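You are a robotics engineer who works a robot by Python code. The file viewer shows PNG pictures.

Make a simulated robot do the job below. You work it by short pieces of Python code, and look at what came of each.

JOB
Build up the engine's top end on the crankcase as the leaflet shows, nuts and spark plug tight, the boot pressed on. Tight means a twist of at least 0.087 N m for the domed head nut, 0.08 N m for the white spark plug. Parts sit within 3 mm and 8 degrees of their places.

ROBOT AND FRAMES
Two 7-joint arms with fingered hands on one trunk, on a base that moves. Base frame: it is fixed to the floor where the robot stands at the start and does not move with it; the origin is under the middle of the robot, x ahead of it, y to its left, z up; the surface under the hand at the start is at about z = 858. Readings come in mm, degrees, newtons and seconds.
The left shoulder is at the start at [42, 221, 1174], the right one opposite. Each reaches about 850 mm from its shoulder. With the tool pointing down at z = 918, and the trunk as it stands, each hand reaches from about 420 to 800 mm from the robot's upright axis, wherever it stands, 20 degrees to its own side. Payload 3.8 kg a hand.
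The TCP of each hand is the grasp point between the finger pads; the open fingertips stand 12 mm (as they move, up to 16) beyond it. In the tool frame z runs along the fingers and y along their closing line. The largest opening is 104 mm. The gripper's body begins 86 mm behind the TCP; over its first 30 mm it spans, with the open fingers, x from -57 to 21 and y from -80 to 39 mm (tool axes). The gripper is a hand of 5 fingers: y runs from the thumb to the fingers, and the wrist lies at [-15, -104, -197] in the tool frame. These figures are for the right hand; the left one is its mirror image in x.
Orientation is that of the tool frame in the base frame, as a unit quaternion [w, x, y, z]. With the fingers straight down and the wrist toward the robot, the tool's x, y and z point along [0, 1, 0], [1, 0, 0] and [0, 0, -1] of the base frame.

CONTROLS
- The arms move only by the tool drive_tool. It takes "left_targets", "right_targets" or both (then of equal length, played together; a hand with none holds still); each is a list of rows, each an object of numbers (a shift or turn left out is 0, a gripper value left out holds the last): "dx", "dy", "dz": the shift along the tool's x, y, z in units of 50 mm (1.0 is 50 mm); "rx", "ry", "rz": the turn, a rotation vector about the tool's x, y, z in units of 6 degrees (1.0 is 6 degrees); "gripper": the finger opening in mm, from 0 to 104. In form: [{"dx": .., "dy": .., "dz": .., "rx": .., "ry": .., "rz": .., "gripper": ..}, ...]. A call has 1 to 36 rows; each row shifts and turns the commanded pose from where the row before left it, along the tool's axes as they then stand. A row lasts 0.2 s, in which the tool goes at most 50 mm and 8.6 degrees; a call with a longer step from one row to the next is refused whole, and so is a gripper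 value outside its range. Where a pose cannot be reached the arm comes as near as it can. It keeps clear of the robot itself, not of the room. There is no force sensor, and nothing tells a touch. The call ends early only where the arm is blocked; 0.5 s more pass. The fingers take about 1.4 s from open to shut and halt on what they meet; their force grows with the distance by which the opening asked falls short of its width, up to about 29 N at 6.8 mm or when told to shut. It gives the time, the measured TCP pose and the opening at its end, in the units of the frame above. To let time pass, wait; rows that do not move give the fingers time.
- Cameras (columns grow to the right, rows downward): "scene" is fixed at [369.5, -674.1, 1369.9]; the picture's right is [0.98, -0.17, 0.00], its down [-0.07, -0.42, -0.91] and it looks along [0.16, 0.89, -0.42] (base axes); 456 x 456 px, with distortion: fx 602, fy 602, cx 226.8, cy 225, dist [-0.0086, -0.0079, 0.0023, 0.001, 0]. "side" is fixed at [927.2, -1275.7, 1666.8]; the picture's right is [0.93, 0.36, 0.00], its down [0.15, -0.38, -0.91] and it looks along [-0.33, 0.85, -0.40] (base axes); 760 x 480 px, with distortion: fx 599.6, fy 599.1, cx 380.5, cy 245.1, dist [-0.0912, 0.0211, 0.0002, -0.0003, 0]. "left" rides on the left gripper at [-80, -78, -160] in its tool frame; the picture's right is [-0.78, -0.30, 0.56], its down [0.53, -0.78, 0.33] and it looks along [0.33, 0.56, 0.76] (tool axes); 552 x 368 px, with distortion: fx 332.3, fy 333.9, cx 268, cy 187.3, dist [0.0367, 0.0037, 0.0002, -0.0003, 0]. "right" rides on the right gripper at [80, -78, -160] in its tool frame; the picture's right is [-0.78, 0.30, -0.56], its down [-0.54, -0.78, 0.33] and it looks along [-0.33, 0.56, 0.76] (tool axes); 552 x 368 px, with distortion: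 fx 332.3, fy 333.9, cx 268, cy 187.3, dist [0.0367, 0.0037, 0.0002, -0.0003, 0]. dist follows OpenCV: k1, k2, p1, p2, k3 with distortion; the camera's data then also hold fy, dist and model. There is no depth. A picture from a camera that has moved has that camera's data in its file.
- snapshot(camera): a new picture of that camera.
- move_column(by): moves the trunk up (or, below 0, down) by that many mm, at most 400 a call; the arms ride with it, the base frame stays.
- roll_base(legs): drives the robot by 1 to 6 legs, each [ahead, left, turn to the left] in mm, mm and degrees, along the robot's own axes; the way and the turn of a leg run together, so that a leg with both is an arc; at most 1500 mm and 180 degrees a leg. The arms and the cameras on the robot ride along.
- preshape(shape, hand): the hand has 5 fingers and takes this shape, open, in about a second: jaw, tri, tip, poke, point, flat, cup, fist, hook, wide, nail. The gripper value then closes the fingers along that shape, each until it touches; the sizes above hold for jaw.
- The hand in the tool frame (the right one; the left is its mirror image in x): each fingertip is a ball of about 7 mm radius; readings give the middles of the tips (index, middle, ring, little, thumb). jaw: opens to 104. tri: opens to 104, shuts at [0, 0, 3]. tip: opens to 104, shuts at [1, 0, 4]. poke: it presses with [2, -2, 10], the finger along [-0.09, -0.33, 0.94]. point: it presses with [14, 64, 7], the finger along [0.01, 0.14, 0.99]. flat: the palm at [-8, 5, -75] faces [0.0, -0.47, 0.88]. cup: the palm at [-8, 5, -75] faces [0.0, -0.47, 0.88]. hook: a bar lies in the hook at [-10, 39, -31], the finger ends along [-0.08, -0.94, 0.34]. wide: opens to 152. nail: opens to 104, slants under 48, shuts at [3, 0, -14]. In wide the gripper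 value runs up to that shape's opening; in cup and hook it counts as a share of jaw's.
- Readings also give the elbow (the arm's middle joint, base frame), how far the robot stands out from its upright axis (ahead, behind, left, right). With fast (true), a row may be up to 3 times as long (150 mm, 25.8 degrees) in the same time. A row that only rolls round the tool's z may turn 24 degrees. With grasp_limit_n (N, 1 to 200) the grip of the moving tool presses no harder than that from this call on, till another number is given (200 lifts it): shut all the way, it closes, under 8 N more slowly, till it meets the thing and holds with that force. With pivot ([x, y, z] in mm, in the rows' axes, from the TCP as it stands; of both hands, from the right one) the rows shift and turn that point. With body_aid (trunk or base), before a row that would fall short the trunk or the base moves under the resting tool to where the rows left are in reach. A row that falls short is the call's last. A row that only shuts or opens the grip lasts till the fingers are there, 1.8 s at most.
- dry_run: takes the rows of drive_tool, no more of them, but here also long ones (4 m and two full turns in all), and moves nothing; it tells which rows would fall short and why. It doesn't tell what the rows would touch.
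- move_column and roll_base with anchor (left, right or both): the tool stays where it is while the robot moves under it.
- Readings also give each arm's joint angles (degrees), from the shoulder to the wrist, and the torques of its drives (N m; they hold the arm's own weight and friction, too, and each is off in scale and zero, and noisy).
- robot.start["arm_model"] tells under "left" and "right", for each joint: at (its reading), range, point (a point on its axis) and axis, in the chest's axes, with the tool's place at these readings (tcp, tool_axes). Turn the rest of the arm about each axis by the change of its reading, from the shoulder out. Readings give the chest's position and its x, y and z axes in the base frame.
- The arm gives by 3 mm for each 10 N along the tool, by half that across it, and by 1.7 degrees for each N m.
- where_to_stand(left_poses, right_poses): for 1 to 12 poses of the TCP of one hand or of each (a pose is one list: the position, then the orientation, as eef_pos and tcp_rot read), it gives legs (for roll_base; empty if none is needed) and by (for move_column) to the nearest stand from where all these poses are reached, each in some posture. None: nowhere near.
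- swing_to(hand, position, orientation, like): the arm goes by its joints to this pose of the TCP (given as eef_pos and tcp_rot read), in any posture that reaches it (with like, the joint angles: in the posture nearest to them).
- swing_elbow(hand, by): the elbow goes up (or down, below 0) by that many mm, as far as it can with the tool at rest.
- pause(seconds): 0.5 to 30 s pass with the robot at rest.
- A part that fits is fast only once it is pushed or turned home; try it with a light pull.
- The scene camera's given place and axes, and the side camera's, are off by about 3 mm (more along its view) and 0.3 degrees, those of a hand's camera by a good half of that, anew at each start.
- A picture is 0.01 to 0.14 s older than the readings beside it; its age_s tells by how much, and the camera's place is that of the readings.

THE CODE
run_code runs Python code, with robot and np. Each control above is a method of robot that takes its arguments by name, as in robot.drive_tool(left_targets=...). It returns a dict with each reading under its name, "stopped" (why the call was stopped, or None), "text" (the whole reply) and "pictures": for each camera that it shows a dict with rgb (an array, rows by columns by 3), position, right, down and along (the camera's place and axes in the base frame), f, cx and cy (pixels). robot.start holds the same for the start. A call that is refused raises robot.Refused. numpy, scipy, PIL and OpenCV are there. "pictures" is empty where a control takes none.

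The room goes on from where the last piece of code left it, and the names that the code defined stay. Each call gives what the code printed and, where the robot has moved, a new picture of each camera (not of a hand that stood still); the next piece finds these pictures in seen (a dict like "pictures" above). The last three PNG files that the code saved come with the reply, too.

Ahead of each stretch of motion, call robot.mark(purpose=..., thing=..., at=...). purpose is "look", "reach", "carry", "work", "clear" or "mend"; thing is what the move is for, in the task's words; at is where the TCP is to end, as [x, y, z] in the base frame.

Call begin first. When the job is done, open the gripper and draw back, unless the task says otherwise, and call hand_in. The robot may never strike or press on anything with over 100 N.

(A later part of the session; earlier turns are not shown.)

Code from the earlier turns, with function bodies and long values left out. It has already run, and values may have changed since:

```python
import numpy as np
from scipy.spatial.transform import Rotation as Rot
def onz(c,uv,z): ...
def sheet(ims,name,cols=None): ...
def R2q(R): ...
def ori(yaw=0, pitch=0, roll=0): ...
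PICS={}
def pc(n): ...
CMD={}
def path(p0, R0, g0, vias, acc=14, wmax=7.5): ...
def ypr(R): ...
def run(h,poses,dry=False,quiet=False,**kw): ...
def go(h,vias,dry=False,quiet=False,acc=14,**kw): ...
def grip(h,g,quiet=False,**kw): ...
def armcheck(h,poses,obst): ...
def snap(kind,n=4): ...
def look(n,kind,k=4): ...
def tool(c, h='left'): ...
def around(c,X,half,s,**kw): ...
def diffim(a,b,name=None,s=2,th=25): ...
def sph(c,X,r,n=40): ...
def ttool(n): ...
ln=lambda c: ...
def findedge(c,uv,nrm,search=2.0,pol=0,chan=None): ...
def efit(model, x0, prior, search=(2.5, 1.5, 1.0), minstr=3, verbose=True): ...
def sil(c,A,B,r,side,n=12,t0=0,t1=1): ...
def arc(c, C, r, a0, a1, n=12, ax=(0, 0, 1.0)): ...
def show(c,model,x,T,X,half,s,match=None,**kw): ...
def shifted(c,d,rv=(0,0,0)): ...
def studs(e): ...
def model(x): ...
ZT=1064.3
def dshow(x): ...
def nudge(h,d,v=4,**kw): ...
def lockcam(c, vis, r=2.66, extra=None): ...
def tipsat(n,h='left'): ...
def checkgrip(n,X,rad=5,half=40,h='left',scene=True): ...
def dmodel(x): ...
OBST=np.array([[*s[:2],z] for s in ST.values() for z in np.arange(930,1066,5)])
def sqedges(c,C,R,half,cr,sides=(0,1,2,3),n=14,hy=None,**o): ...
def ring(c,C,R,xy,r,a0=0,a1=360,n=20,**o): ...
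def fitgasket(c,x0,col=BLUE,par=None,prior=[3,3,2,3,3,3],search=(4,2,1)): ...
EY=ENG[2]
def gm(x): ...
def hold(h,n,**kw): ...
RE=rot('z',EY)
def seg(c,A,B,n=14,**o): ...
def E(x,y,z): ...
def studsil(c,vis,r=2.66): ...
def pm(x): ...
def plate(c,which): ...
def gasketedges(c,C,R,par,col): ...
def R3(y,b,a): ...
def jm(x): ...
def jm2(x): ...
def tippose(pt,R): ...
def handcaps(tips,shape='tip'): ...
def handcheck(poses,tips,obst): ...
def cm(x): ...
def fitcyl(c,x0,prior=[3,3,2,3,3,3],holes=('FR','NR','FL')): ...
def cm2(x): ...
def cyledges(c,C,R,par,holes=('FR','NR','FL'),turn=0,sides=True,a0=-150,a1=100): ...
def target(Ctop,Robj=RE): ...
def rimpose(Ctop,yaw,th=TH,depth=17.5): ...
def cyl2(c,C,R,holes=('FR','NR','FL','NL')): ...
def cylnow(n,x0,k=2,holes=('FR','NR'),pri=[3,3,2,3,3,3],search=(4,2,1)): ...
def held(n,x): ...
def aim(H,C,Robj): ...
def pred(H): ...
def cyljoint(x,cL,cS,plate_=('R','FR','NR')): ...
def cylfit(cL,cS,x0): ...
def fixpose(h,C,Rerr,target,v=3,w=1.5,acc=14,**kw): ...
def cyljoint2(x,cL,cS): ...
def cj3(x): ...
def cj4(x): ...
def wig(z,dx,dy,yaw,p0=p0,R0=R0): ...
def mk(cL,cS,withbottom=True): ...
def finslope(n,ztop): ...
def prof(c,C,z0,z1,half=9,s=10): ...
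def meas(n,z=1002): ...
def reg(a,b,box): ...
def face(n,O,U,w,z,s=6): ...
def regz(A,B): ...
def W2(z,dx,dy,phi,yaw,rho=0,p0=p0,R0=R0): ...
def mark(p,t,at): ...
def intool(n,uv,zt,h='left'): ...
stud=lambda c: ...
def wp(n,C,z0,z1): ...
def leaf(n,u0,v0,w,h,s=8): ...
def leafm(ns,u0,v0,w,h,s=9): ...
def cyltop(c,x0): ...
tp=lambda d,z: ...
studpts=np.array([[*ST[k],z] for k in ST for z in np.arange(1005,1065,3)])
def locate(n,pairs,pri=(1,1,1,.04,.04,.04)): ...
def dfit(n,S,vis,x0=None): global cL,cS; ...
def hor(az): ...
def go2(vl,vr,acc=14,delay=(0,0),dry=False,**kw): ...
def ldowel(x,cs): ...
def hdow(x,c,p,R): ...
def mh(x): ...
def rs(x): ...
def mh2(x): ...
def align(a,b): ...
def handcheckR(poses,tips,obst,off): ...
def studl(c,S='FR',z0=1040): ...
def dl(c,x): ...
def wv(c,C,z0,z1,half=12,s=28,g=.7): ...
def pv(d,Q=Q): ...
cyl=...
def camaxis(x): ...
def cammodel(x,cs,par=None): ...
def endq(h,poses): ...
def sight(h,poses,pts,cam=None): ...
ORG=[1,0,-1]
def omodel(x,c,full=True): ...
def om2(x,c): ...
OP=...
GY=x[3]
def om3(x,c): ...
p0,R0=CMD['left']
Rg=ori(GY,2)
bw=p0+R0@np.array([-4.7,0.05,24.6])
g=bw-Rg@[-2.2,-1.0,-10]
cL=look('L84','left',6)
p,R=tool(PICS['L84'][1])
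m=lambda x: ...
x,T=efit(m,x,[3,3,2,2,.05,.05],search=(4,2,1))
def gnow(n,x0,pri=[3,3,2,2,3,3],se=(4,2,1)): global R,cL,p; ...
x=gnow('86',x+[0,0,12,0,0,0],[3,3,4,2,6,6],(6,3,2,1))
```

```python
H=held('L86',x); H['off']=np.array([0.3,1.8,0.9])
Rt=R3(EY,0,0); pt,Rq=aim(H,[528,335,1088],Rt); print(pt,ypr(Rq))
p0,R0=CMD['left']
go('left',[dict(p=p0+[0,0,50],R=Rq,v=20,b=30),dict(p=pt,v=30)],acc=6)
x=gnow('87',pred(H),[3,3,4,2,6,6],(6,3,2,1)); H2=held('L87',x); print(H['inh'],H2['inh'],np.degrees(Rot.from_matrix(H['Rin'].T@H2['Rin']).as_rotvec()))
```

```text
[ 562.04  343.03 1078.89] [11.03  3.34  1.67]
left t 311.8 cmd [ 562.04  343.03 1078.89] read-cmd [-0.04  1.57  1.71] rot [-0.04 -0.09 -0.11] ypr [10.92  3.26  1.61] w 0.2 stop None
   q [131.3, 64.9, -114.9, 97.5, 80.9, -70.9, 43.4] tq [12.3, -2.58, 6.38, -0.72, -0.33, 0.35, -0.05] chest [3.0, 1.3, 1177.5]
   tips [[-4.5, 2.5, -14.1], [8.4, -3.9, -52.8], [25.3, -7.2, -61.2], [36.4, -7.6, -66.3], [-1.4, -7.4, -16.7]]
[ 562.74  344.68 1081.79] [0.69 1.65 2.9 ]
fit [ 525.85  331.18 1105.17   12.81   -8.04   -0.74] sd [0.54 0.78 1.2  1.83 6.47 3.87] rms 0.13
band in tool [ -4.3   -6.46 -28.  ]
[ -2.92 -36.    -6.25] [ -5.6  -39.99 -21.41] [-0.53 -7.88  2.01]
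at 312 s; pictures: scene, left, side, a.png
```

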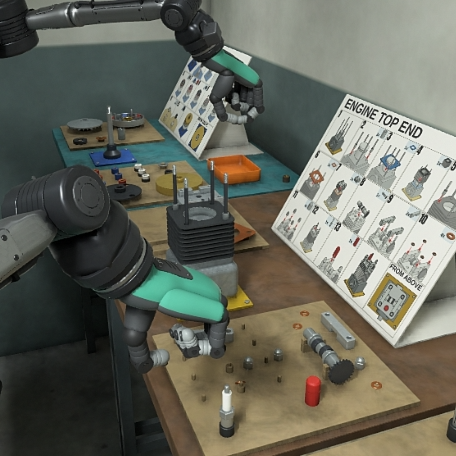

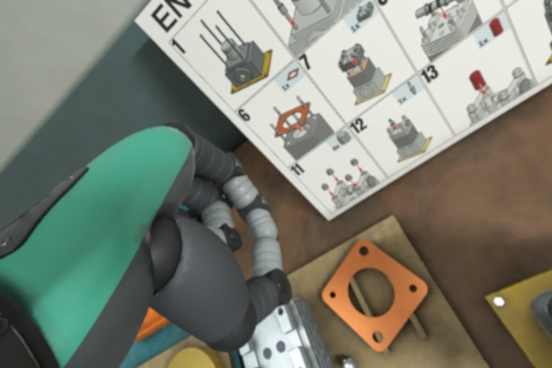

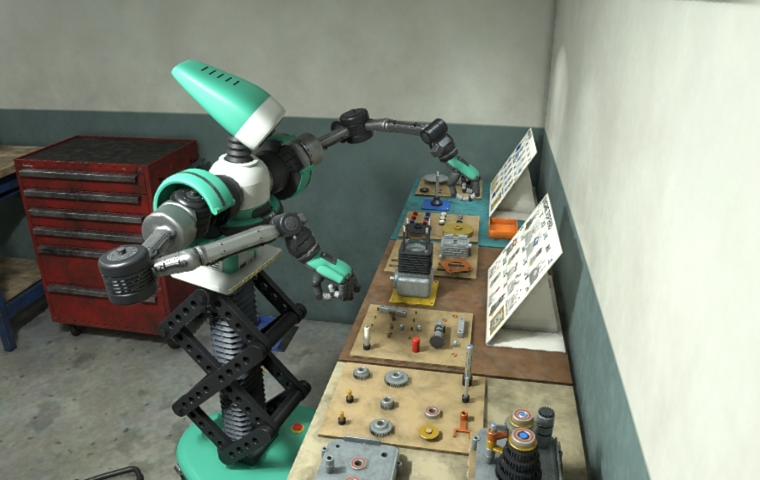

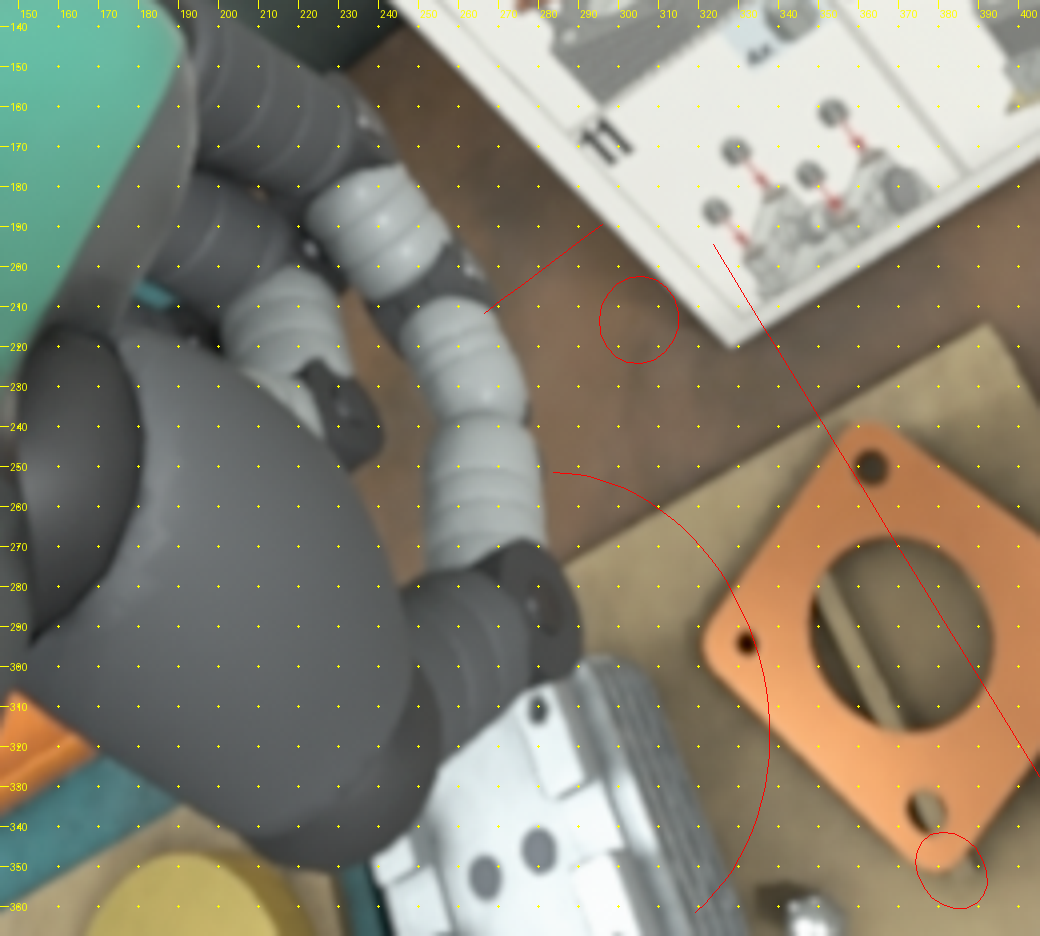

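```python
cL=look('L87','left',8); cS=look('S87','scene',6); cD=look('D87','side',8)
def om4(x,c):
    C=x[:3]; R=R3(*x[3:6]); h=31.06; o=dict(chan=ORG)
    return sqedges(c,C,R,OP[6],10,(0,1,2,3),**o)+[ring(c,C,R,(0,0),OP[7],n=50,**o)]+[ring(c,C,R,(a*h,b*h),OP[8] if a*b<0 else OP[9],**o) for a in (1,-1) for b in (1,-1)]
hs=[onz(cL,uv,867.2) for uv in ((363,250),(377,336),(332,294),(414,291))]; print(np.array(hs))
C=np.mean(hs,0); d=hs[0]-hs[1]; yw=np.degrees(np.arctan2(d[1],d[0]))+45; print(C,yw)
m=lambda x:om4(x,cL); x,T=efit(m,[*C,yw,0,0],[3,3,3,3,5,5],search=(4,2,1)); GO=x.copy()
sheet([show(cL,m,x,T,x[:3],75,6,gamma=.8),around(cD,x[:3],30,15,gamma=.8)],'a.png')
sheet([around(pc(n),tool(PICS['L'+n[1:]][1])[0]+[0,0,20],55,9,gamma=.7) for n in ('S23','S49')],'b.png')
```

```text
[[593.08 357.77 867.2 ]
 [506.15 371.4  867.2 ]
 [556.56 408.07 867.2 ]
 [539.16 320.94 867.2 ]]
[548.74 364.54 867.2 ] 36.093295603694195
fit [549.01 364.41 867.53  36.07  -0.58   0.73] sd [0.06 0.13 0.43 0.09 0.31 0.38] rms 0.22
at 312 s; pictures: a.png, b.png
```

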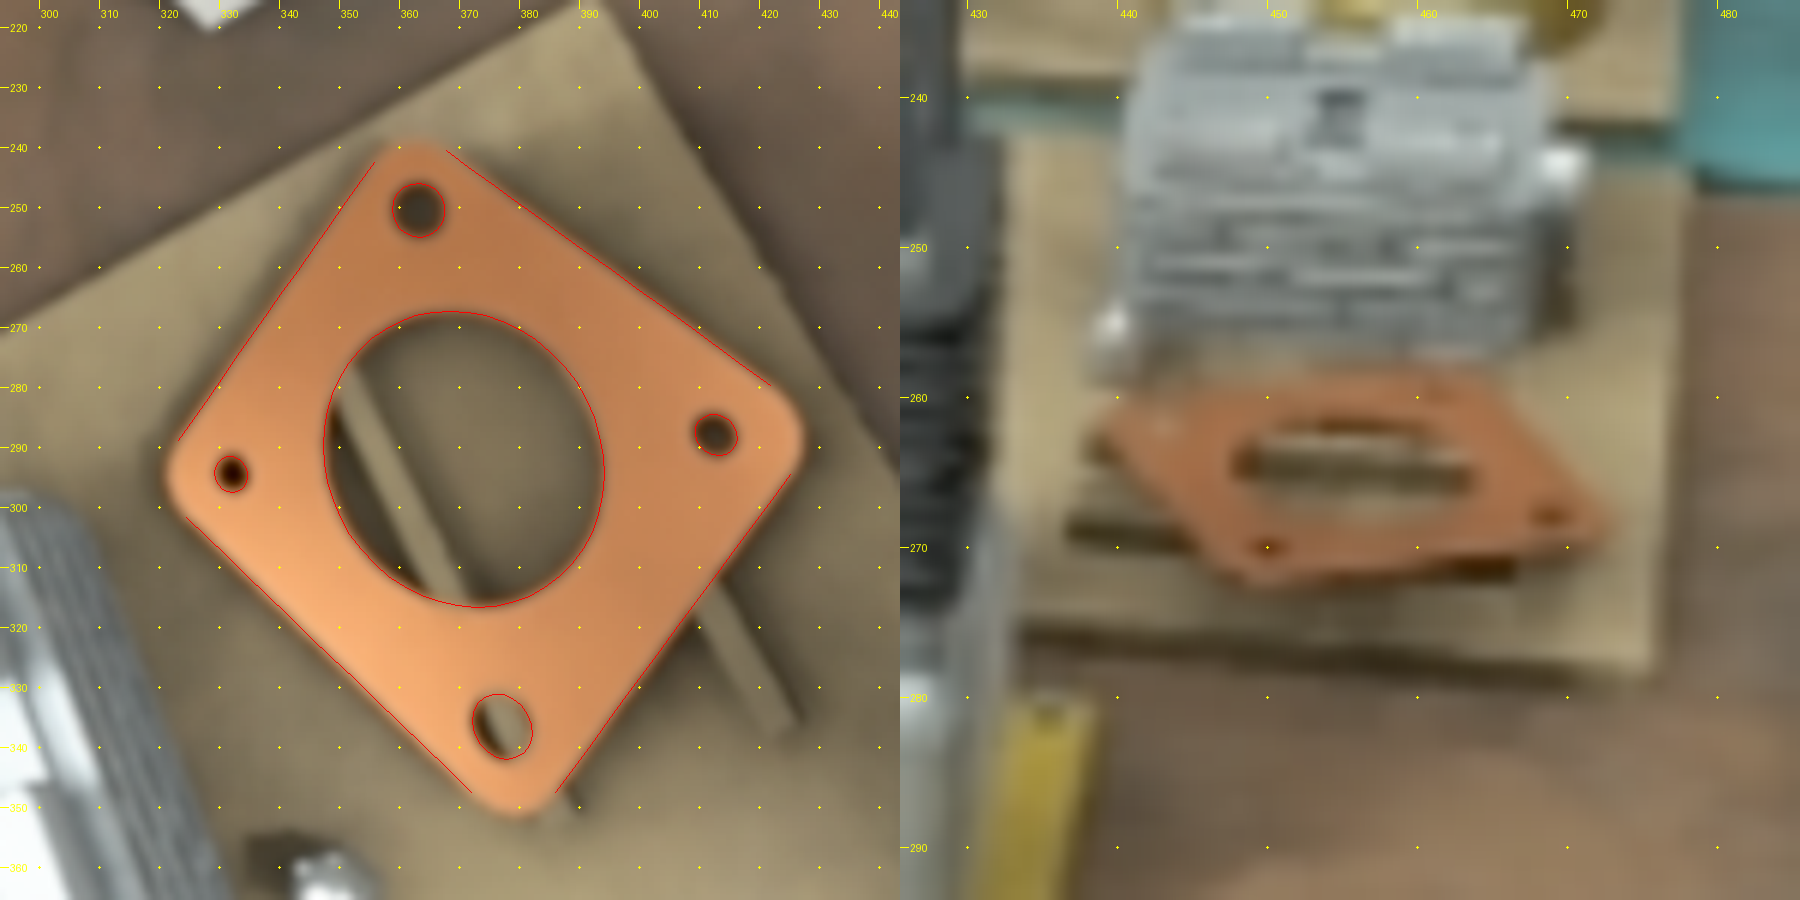

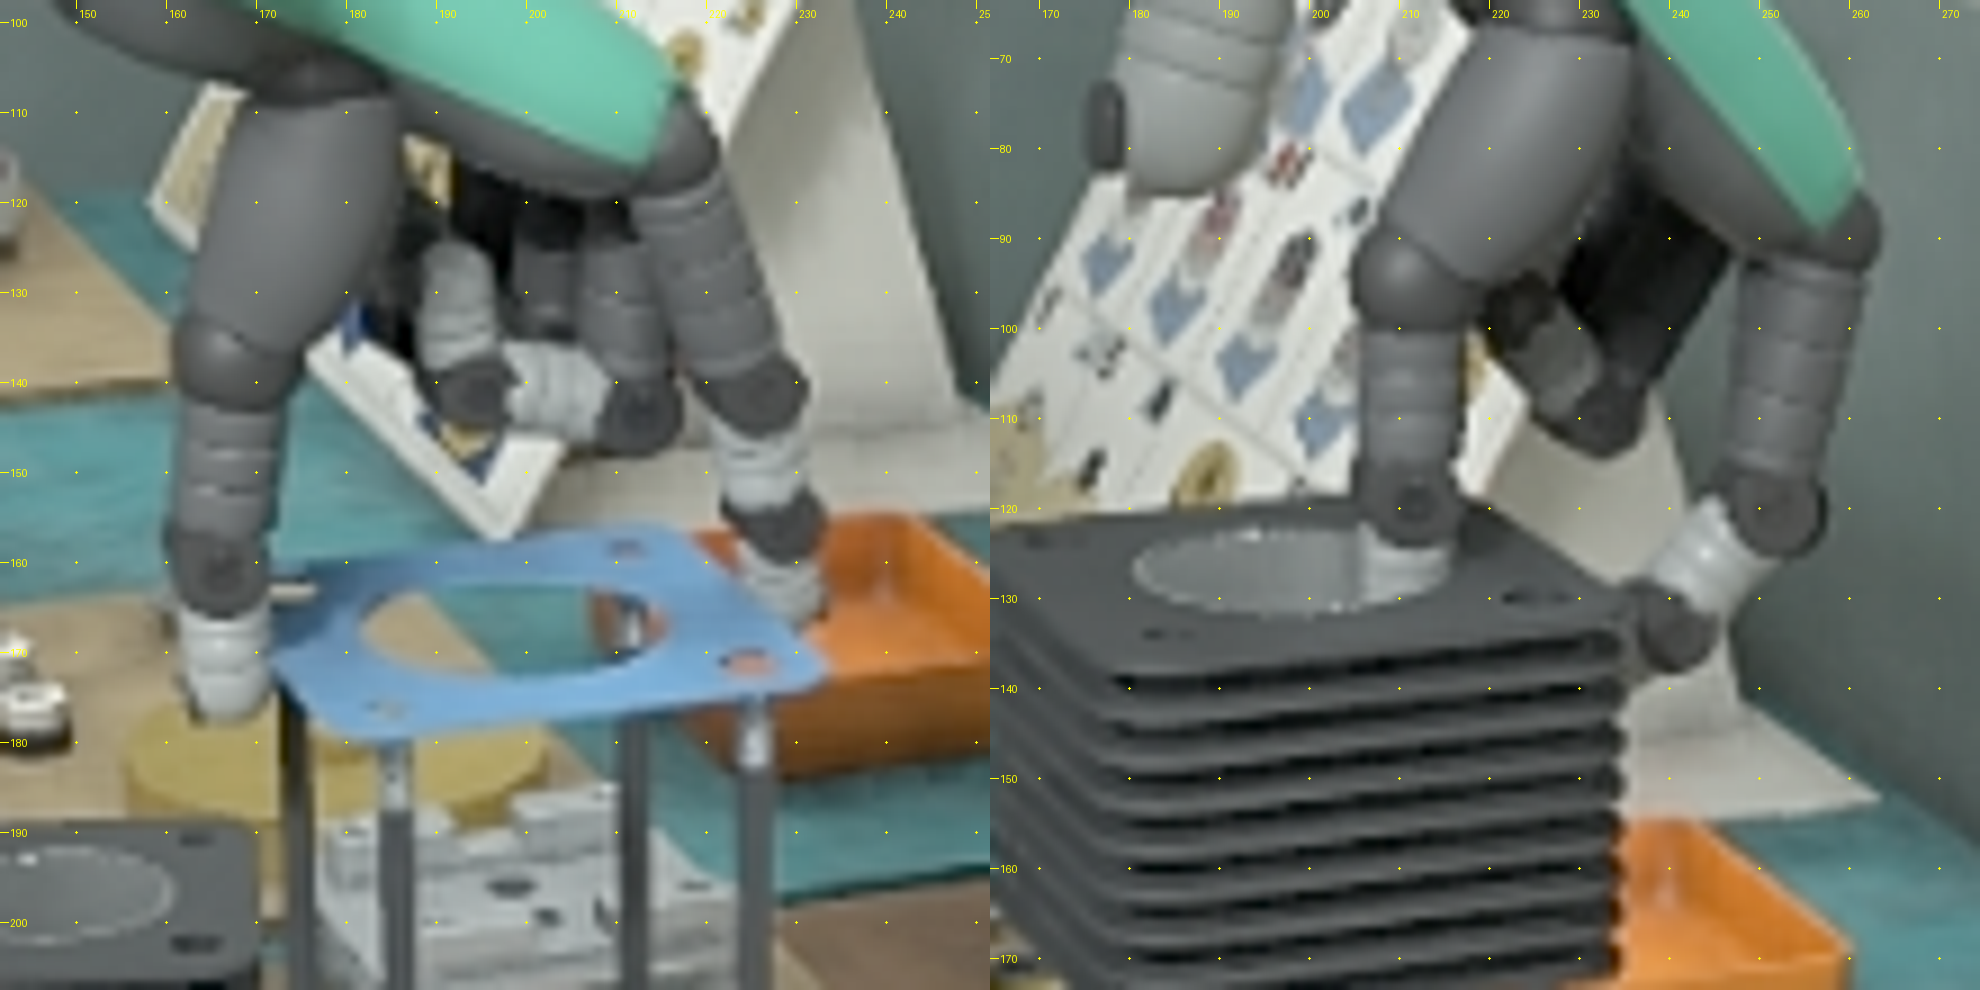

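```python
GO[2]=867.2; gy=GO[3]-90; Rg=ori(gy,1.0); OFF=np.array([0.2,1.7,1.3])
g=np.r_[GO[:2],874]-Rg@[-0.3,-0.5,0]-OFF
vi=[dict(p=g+[0,0,90],R=Rg,g=96,b=30),dict(p=g+[0,0,20],v=22,b=5),dict(p=g,v=8)]
ps=path(*CMD['left'],0,vi); armcheck('left',ps,np.r_[OBST,studpts,cyl]); r=go('left',vi,dry=True)
mark('mend','head gasket',g-[0,0,4])
if 'every row' in r['text']:
    go('left',vi,grasp_limit_n=6)
    def om5(x,c):
        C=x[:3]; R=R3(*x[3:6]); h=31.06; o=dict(chan=ORG)
        return sqedges(c,C,R,OP[6],10,(3,),**o)+[ring(c,C,R,(0,0),OP[7],-200,40,n=50,**o),ring(c,C,R,(h,-h),OP[9],**o),ring(c,C,R,(-h,-h),OP[8],**o)]+[(c,C+np.c_[np.full(8,s*OP[6]),np.linspace(-33,-12,8),np.zeros(8)]@R.T,o) for s in (1,-1)]
    def gnow(n,x0,pri=[3,3,2,2,3,3],se=(4,2,1)):
        global cL,p,R
        cL=look('L'+n,'left',6); p,R=tool(PICS['L'+n][1]); print(p,p-CMD['left'][0])
        m=lambda x:om5(x,cL); x,T=efit(m,x0,pri,search=se); print('centre in tool',R.T@(x[:3]-p),'edges z',[round((R.T@(x[:3]+R3(*x[3:6])@[s*43,0,0]-p))[2],1) for s in (1,-1)])
        show(cL,m,x,T,x[:3],130,4,gamma=.8).save('a.png'); return x
    x=gnow('88',[*GO[:3],gy,0,0],[3,3,2,2,.05,.05])
```

```text
{'fore': 197, 'wrist': 154, 'cam': 123, 'upper': 310} q [  99.   66. -112.   77.  131.  -48.  -63.] e 0.1
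17 rows: every row is in reach
left fingertips at the last pose, as now bent (base frame): [[547.0, 359.0, 887.0], [553.0, 373.0, 926.0], [565.0, 386.0, 934.0], [573.0, 393.0, 939.0], [544.0, 369.0, 889.0]]
left t 315.6 cmd [549.34 362.49 872.71] read-cmd [0.46 3.41 0.59] rot [0.12 0.12 0.18] ypr [-53.75  -0.83  -0.03] w 93.4 stop None
   q [97.6, 67.0, -108.7, 76.4, 129.4, -49.8, -62.5] tq [12.64, 0.39, 6.23, -0.12, 0.57, 0.36, -0.05] chest [3.9, 1.4, 1176.3]
   tips [[0.0, 54.4, 4.5], [9.0, -3.0, -46.6], [23.7, -7.6, -55.9], [37.2, -8.2, -61.5], [0.8, -55.6, 2.6]]
[549.04 365.44 873.14] [-0.3   2.95  0.43]
fit [547.04 364.67 865.18 -53.81  -0.01  -0.02] sd [0.08 0.04 0.16 0.07 0.05 0.05] rms 0.29
centre in tool [-2.08 -0.68  7.94] edges z [np.float64(8.6), np.float64(7.3)]
at 316 s; pictures: scene, left, side, a.png
```

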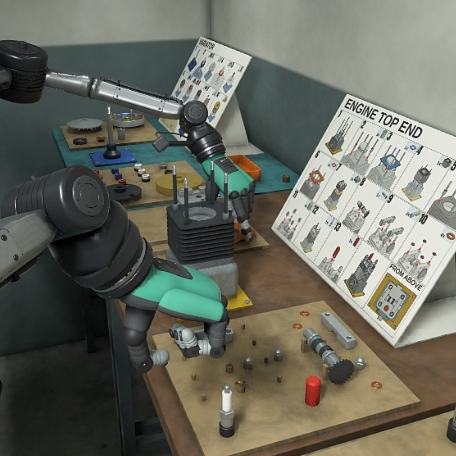

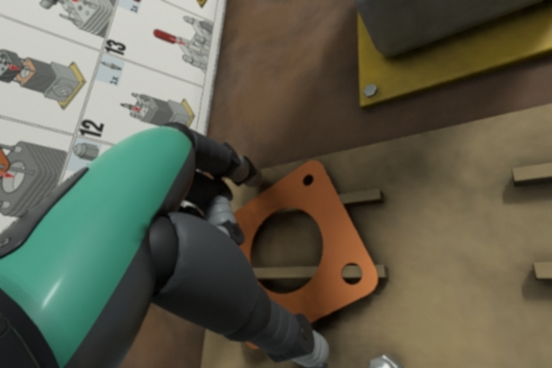

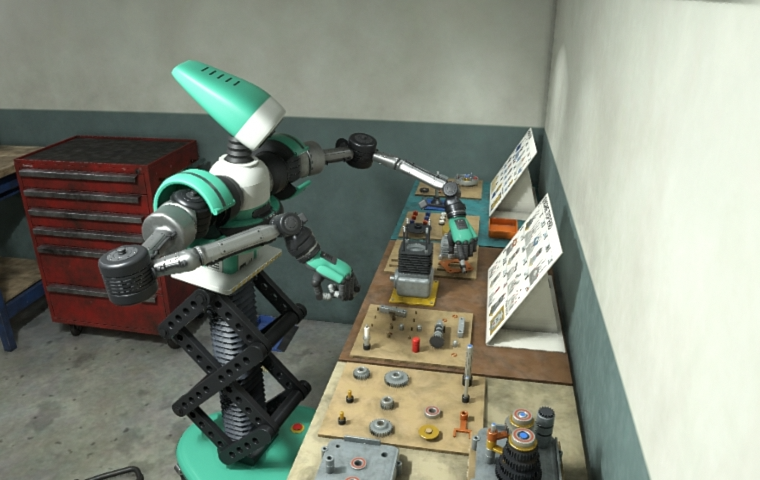

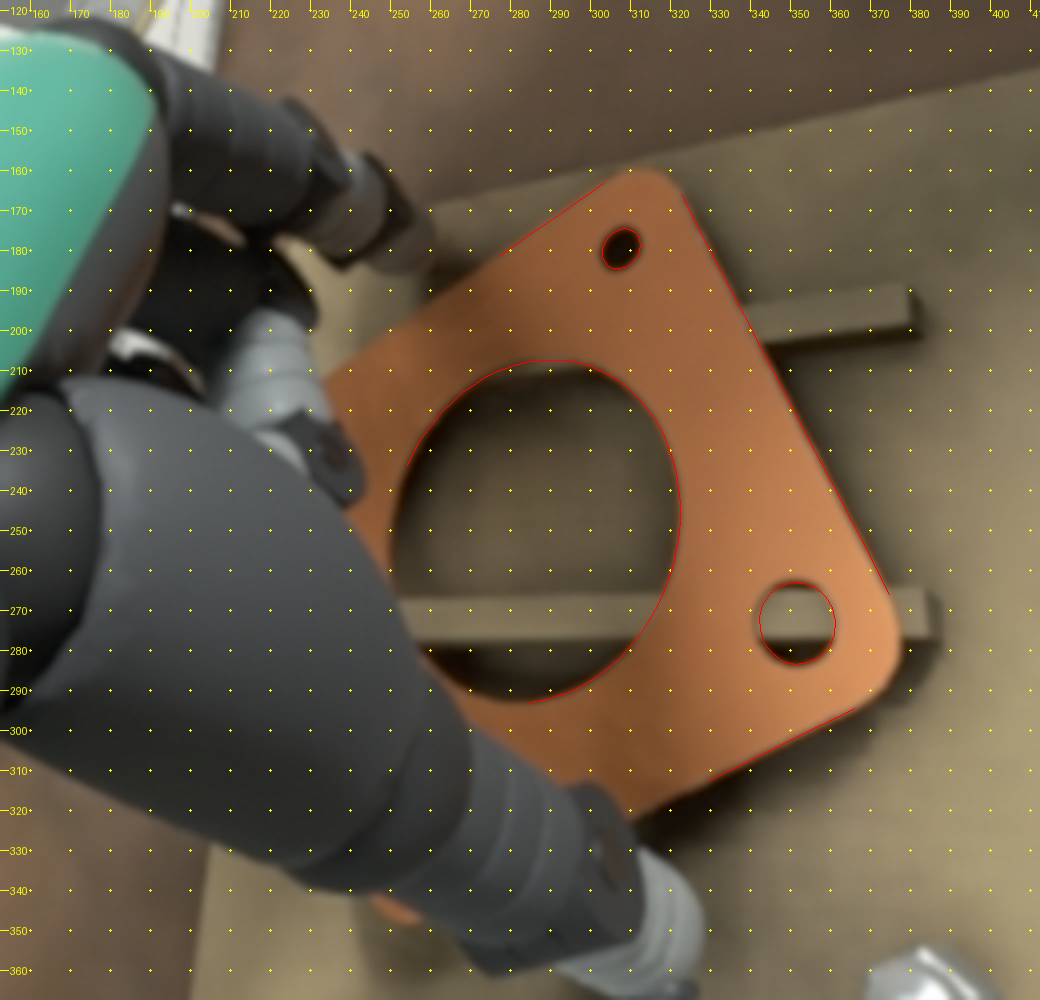

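```python
p0,R0=CMD['left']; Rg=ori(gy,1.3)
go('left',[dict(p=p0+R0@[-2.7,-0.6,0]+[0,0,-2],R=Rg,v=2.5,b=1),dict(p=p0+R0@[-2.7,-0.6,0]+[0,0,-5],v=1.5)])
x=gnow('89',x,[3,3,2,2,.05,.05])
```

```text
left t 316.7 cmd [546.81 361.38 867.7 ] read-cmd [-0.21  2.12  1.1 ] rot [0.29 0.16 0.04] ypr [-53.89  -0.98   0.04] w 93.4 stop None
   q [99.0, 67.0, -111.4, 77.1, 131.1, -48.3, -63.6] tq [12.54, 0.12, 5.95, -0.36, 0.41, 0.26, 0.01] chest [3.9, -0.5, 1175.0]
   tips [[-0.2, 55.0, 3.5], [9.0, -3.0, -46.6], [23.7, -7.6, -55.9], [37.2, -8.2, -61.5], [0.8, -55.6, 2.6]]
[547.73 362.6  870.24] [0.92 1.22 2.55]
fit [547.63 364.38 867.91 -53.87  -0.    -0.05] sd [0.08 0.04 0.16 0.08 0.05 0.06] rms 0.38
centre in tool [ 0.97 -1.54  2.3 ] edges z [np.float64(3.2), np.float64(1.4)]
at 317 s; pictures: scene, left, side, a.png
```

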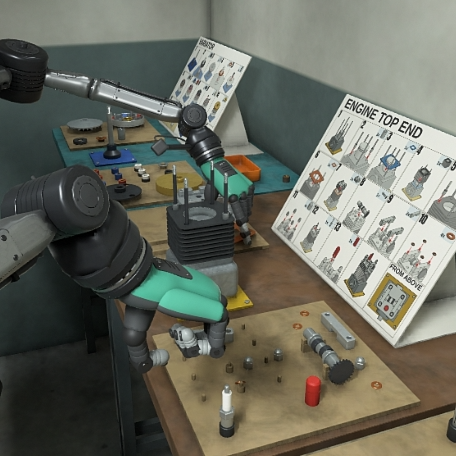

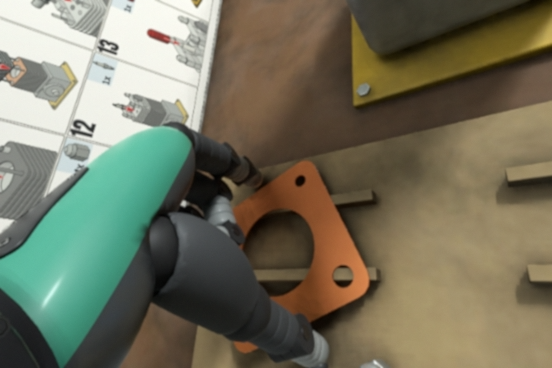

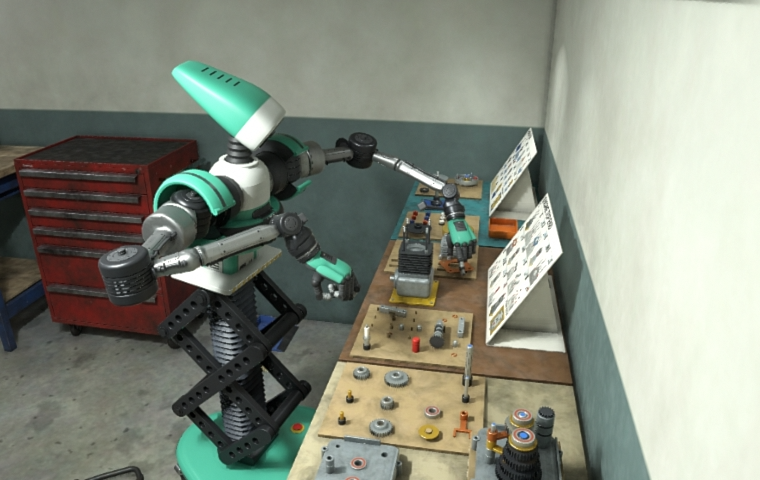

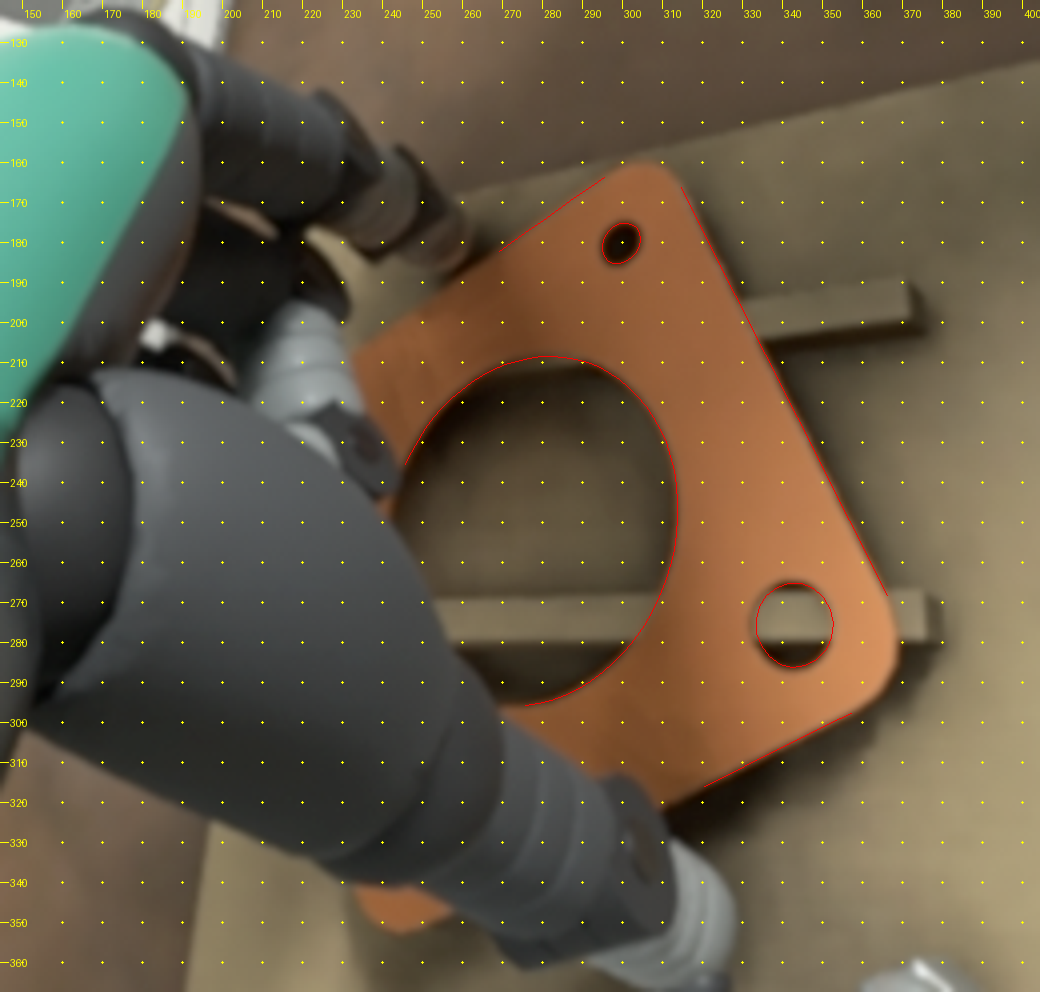

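```python
nudge('left',Rg@[0.8,-1.0,0]+[0,0,-1.0],v=1.5)
grip('left',70,grasp_limit_n=6)
hold('left',12)
x=gnow('90',x,[3,3,2,2,2,2])
```

```text
left t 317.4 cmd [546.87 362.66 866.68] read-cmd [0.43 1.44 2.32] rot [0.29 0.16 0.04] ypr [-53.89  -0.98   0.04] w 93.4 stop None
   q [98.9, 67.1, -111.3, 76.8, 131.1, -48.6, -63.8] tq [11.9, 0.13, 5.95, -0.44, 0.51, 0.2, -0.07] chest [3.9, -0.5, 1174.9]
   tips [[-0.2, 55.0, 3.5], [9.0, -3.0, -46.6], [23.7, -7.6, -55.9], [37.2, -8.2, -61.5], [0.8, -55.6, 2.6]]
left t 318.6 cmd [546.87 362.66 866.68] read-cmd [0.83 1.14 2.72] rot [0.29 0.16 0.04] ypr [-53.89  -0.98   0.04] w 80.6 stop None
   q [99.0, 67.0, -111.3, 76.8, 131.0, -48.6, -63.7] tq [11.51, 0.5, 4.97, -0.44, 0.18, 0.09, -0.04] chest [3.8, -0.7, 1175.0]
   tips [[0.0, 46.1, 3.9], [9.3, -3.0, -53.9], [23.9, -6.6, -59.9], [35.2, -7.9, -67.2], [0.4, -50.2, 3.0]]
left t 321.1 cmd [546.87 362.66 866.68] read-cmd [0.63 1.34 2.72] rot [0.39 0.19 0.04] ypr [-53.89  -0.87   0.08] w 80.5 stop None
   q [99.0, 66.9, -111.4, 76.7, 130.9, -48.7, -63.6] tq [11.34, 0.67, 5.26, -0.3, 0.31, 0.22, -0.07] chest [3.8, -0.7, 1175.0]
   tips [[0.0, 46.1, 3.9], [9.1, -2.6, -58.2], [25.5, -3.7, -65.2], [36.7, -5.4, -71.3], [0.4, -50.2, 3.0]]
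[547.82 363.22 869.09] [0.96 0.57 2.42]
fit [546.62 364.51 866.69 -53.77   0.62  -1.25] sd [0.17 0.07 0.31 0.1  0.23 0.24] rms 0.36
centre in tool [-0.22 -1.79  2.38] edges z [np.float64(3.5), np.float64(1.2)]
at 321 s; pictures: scene, left, side, a.png
```

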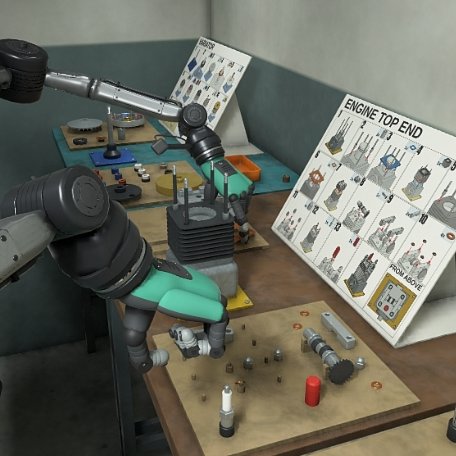

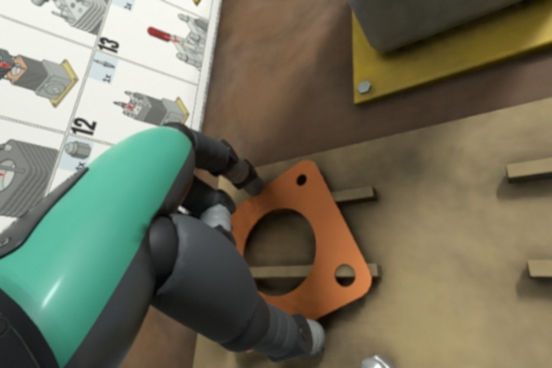

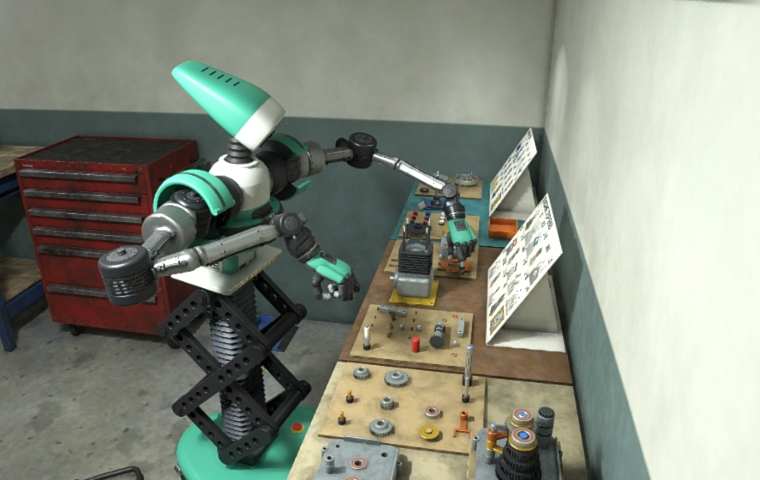

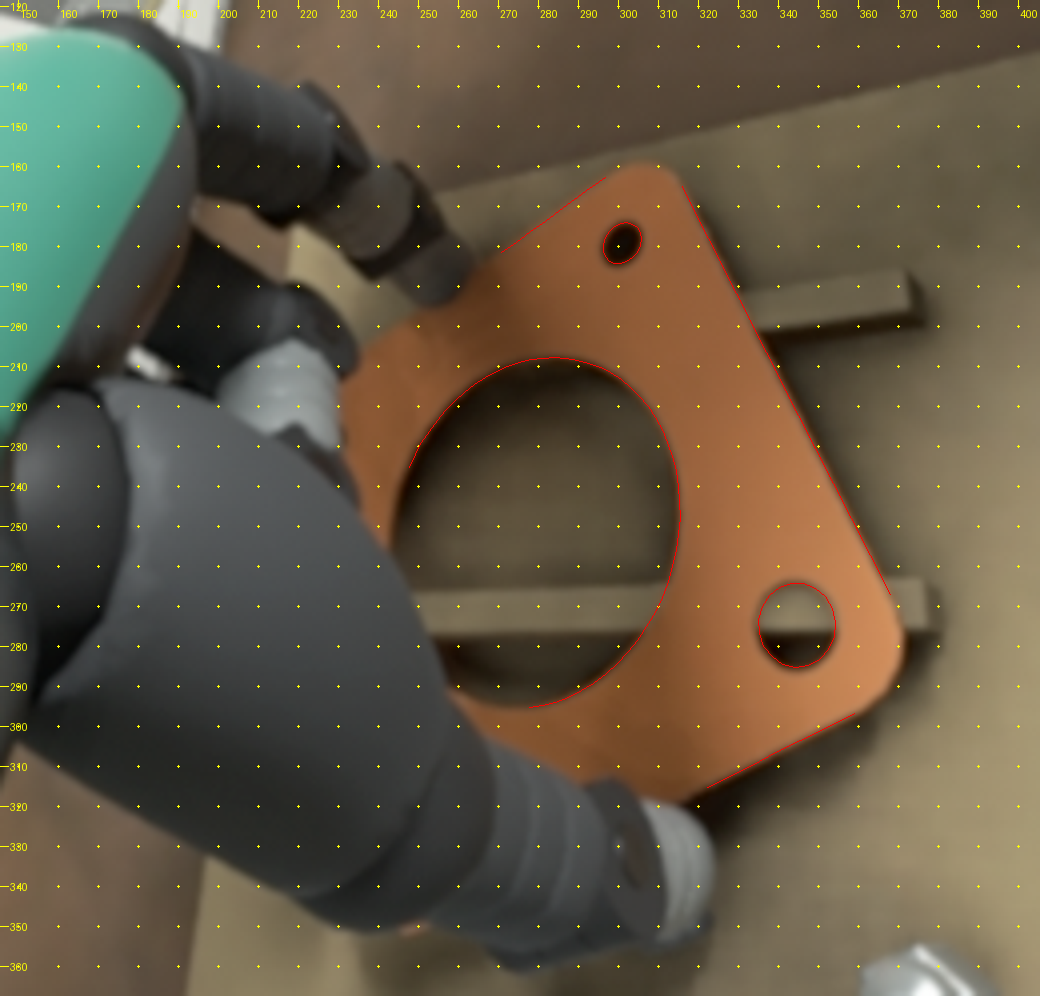

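```python
mark('carry','head gasket',[473.5,180,1047])
p0=CMD['left'][0]
go('left',[dict(p=p0+[0,0,5],v=1,b=1),dict(p=p0+[0,0,11],v=2)],acc=1)
x=gnow('91',x+[0,0,9,0,0,0],[3,3,4,2,4,4],(6,3,2,1))
```

```text
left t 323.2 cmd [546.87 362.66 877.68] read-cmd [ 2.43  1.54 -0.38] rot [ 0.1  -0.02  0.04] ypr [-53.89  -1.23   0.08] w 80.5 stop None
   q [99.8, 67.5, -110.8, 77.4, 130.3, -49.4, -62.7] tq [13.09, 0.6, 6.24, -0.17, 0.54, 0.22, 0.01] chest [4.0, -0.4, 1174.9]
   tips [[0.0, 46.1, 3.9], [9.1, -2.6, -58.2], [25.5, -3.7, -65.2], [36.7, -5.4, -71.3], [0.4, -50.2, 3.0]]
[546.23 364.2  878.19] [-0.63  1.54  0.51]
fit [544.95 365.64 875.93 -53.58   0.42  -1.23] sd [0.18 0.08 0.32 0.09 0.23 0.21] rms 0.34
centre in tool [-0.19 -1.96  2.21] edges z [np.float64(3.5), np.float64(1.0)]
at 323 s; pictures: scene, left, side, a.png
```

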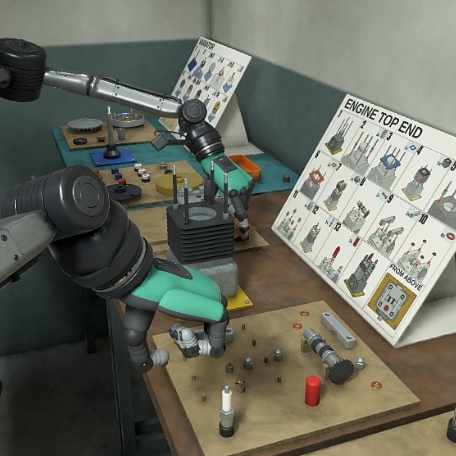

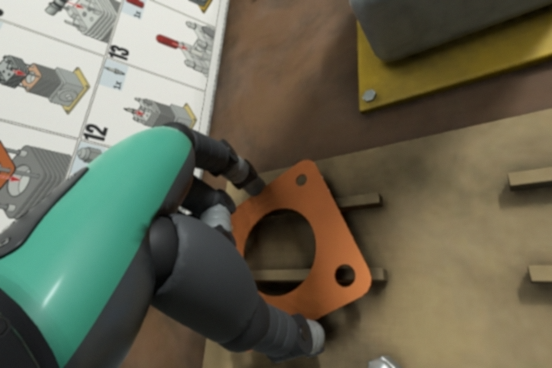

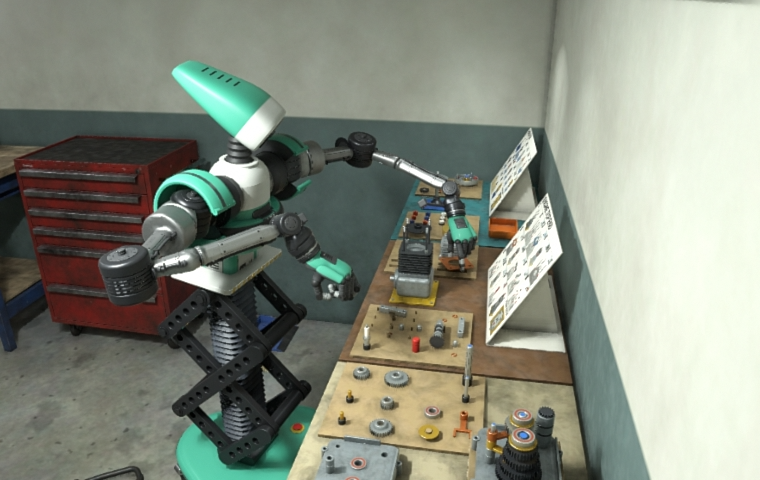

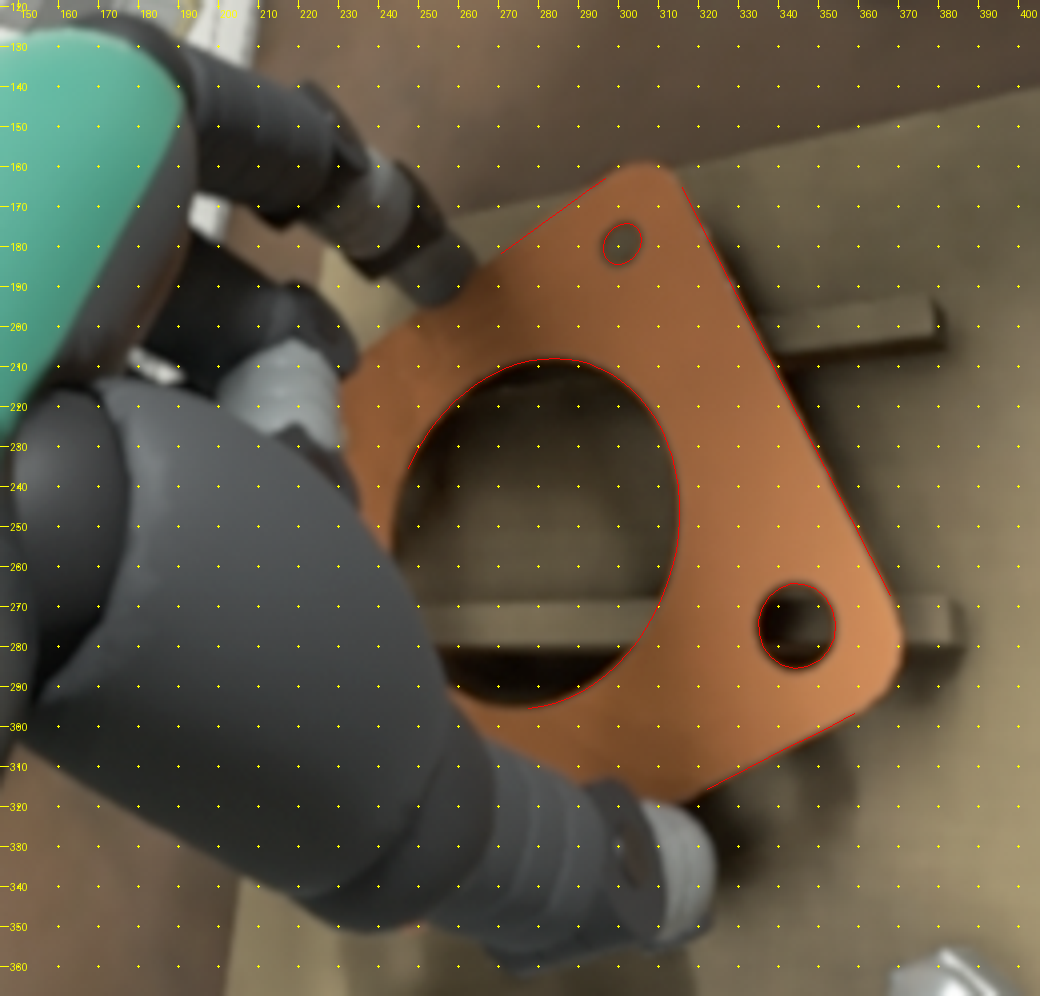

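```python
m=lambda x:om5(x,cL); x,T=efit(m,[*x[:4],-0.25,0],[3,3,3,2,.03,.03],search=(2,1))
H=held('L91',x); H['off']=np.array([0.5,1.3,1.0]); print(H['inh'])
pt,Rq=aim(H,E(0,0,1073),R3(EY-90,0,0)); p0,R0=CMD['left']
vi=[dict(p=p0+[0,0,25],v=10,b=12),dict(p=p0+[-15,-20,190],R=Rq,v=30,b=50),dict(p=pt+[15,50,18],v=28,b=35),dict(p=pt+[0,0,9],v=16,b=6),dict(p=pt,v=5)]
ps=path(p0,R0,70,vi,6); armcheck('left',ps,np.r_[OBST,studpts,cyl]); r=run('left',ps+[(pt-[0,0,25],Rq,70)],dry=True)
cl=[]
for p_,R_,_ in ps:
    q=(studpts-p_)@R_; ins=(np.abs(q[:,0])<50)&(np.abs(q[:,1])<62); cl.append(round(q[ins,2].min()-3) if ins.any() else None)
print(cl)
```

```text
fit [545.5  365.48 875.46 -53.66  -0.24  -0.01] sd [0.08 0.04 0.16 0.06 0.03 0.03] rms 0.38
[ 0.16 -1.53  2.69]
{'fore': 174, 'wrist': 110, 'cam': 147, 'upper': 310} q [ 121.   62. -103.  101.  128.  -68.  -45.] e 0.0
22 rows: every row is in reach
left fingertips at the last pose, as now bent (base frame): [[483.0, 134.0, 1047.0], [483.0, 184.0, 1109.0], [498.0, 189.0, 1116.0], [509.0, 193.0, 1121.0], [465.0, 229.0, 1046.0]]
[None, None, None, None, None, None, None, None, None, None, None, None, 20, 24, 25, 25, 22, 20, 17, 13, 9]
at 323 s; pictures: scene, side
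```

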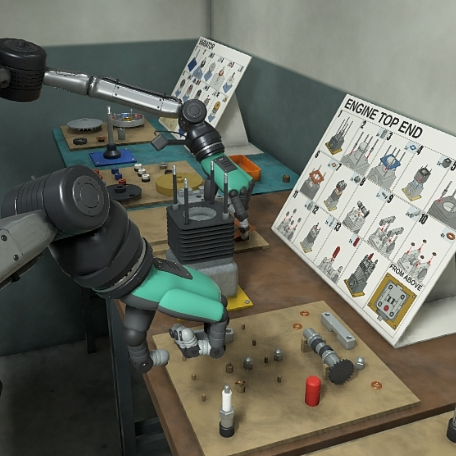

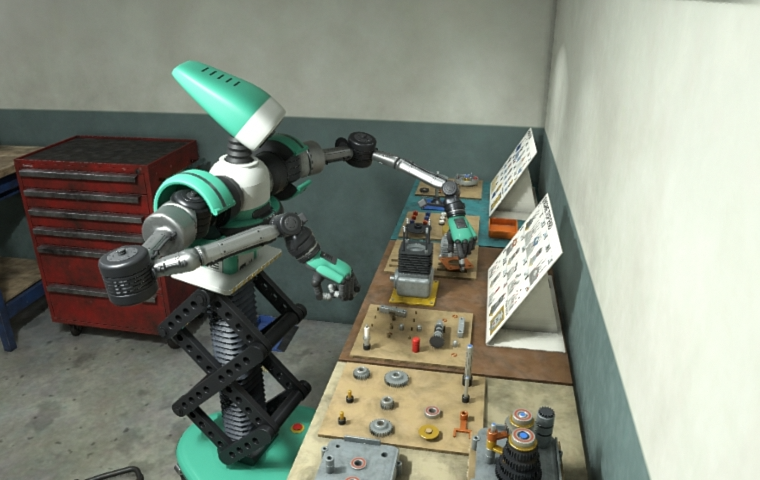

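```python
go('left',vi,acc=6)
def gjoint(n,x0,vis=dict(NR=(1010,1045),NL=(1012,1045))):
    global cL,cS,p,R
    cL=look('L'+n,'left',6); cS=look('S'+n,'scene',6); p,R=tool(PICS['L'+n][1]); print(p-CMD['left'][0])
    def m(x):
        b=shifted(cL,x[6:9],x[9:12]); C=x[:3]; Rr=R3(*x[3:6]); o=dict(chan=ORG)
        return om5(x,b)+studsil(b,vis,2.8)+[ring(cS,C,Rr,(0,0),OP[7],-110,110,n=30,**o),ring(cS,C,Rr,(0,0),OP[7],130,230,n=14,**o),(cS,C+np.c_[np.full(8,OP[6]),np.linspace(-33,-12,8),np.zeros(8)]@Rr.T,o),(cS,C+np.c_[np.full(8,OP[6]),np.linspace(12,33,8),np.zeros(8)]@Rr.T,o)]+sqedges(cS,C,Rr,OP[6],10,(1,3),**o)
    x,T=efit(m,[*x0[:6],0,0,0,0,0,0],[3,3,3,2,2,2,.8,.8,.8,.04,.04,.04],search=(4,2,1))
    print('off',RE.T@(x[:3]-E(0,0,ZT)),'yaw %.2f'%(x[3]-EY+90),'tilts',x[4:6],'in tool',R.T@(x[:3]-x[6:9]-p))
    sheet([show(cL,m,x,T,x[:3],130,3.4,gamma=.8),show(cS,m,x,T,x[:3],45,10,gamma=.8)],'a.png'); return x
x=gjoint('92',pred(H))
```

```text
left t 327.7 cmd [ 473.89  177.55 1074.72] read-cmd [0.81 1.95 0.38] rot [0.02 0.14 0.16] ypr [-79.33  -1.03  -0.1 ] w 70.7 stop None
   q [119.7, 62.2, -102.5, 100.7, 128.1, -67.8, -45.2] tq [11.99, -0.97, 6.37, -0.53, 0.52, 0.56, -0.05] chest [3.8, -0.9, 1178.7]
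   tips [[0.2, 42.4, 2.5], [9.2, -3.3, -46.7], [24.9, -6.8, -55.4], [36.1, -8.7, -62.5], [1.7, -42.9, 2.0]]
[0.09 0.7  1.63]
fit [ 473.88  179.94 1071.58  -84.14   -2.25   -5.11   -0.55    0.05   -0.08    0.01   -0.01    0.  ] sd [0.43 0.45 0.23 0.55 0.3  0.38 0.24 0.22 0.76 0.04 0.04 0.04] rms 0.19
off [-0.45 -0.32  7.28] yaw -4.92 tilts [-2.25 -5.11] in tool [ 0.76 -1.61  4.66]
at 328 s; pictures: scene, left, side, a.png
```

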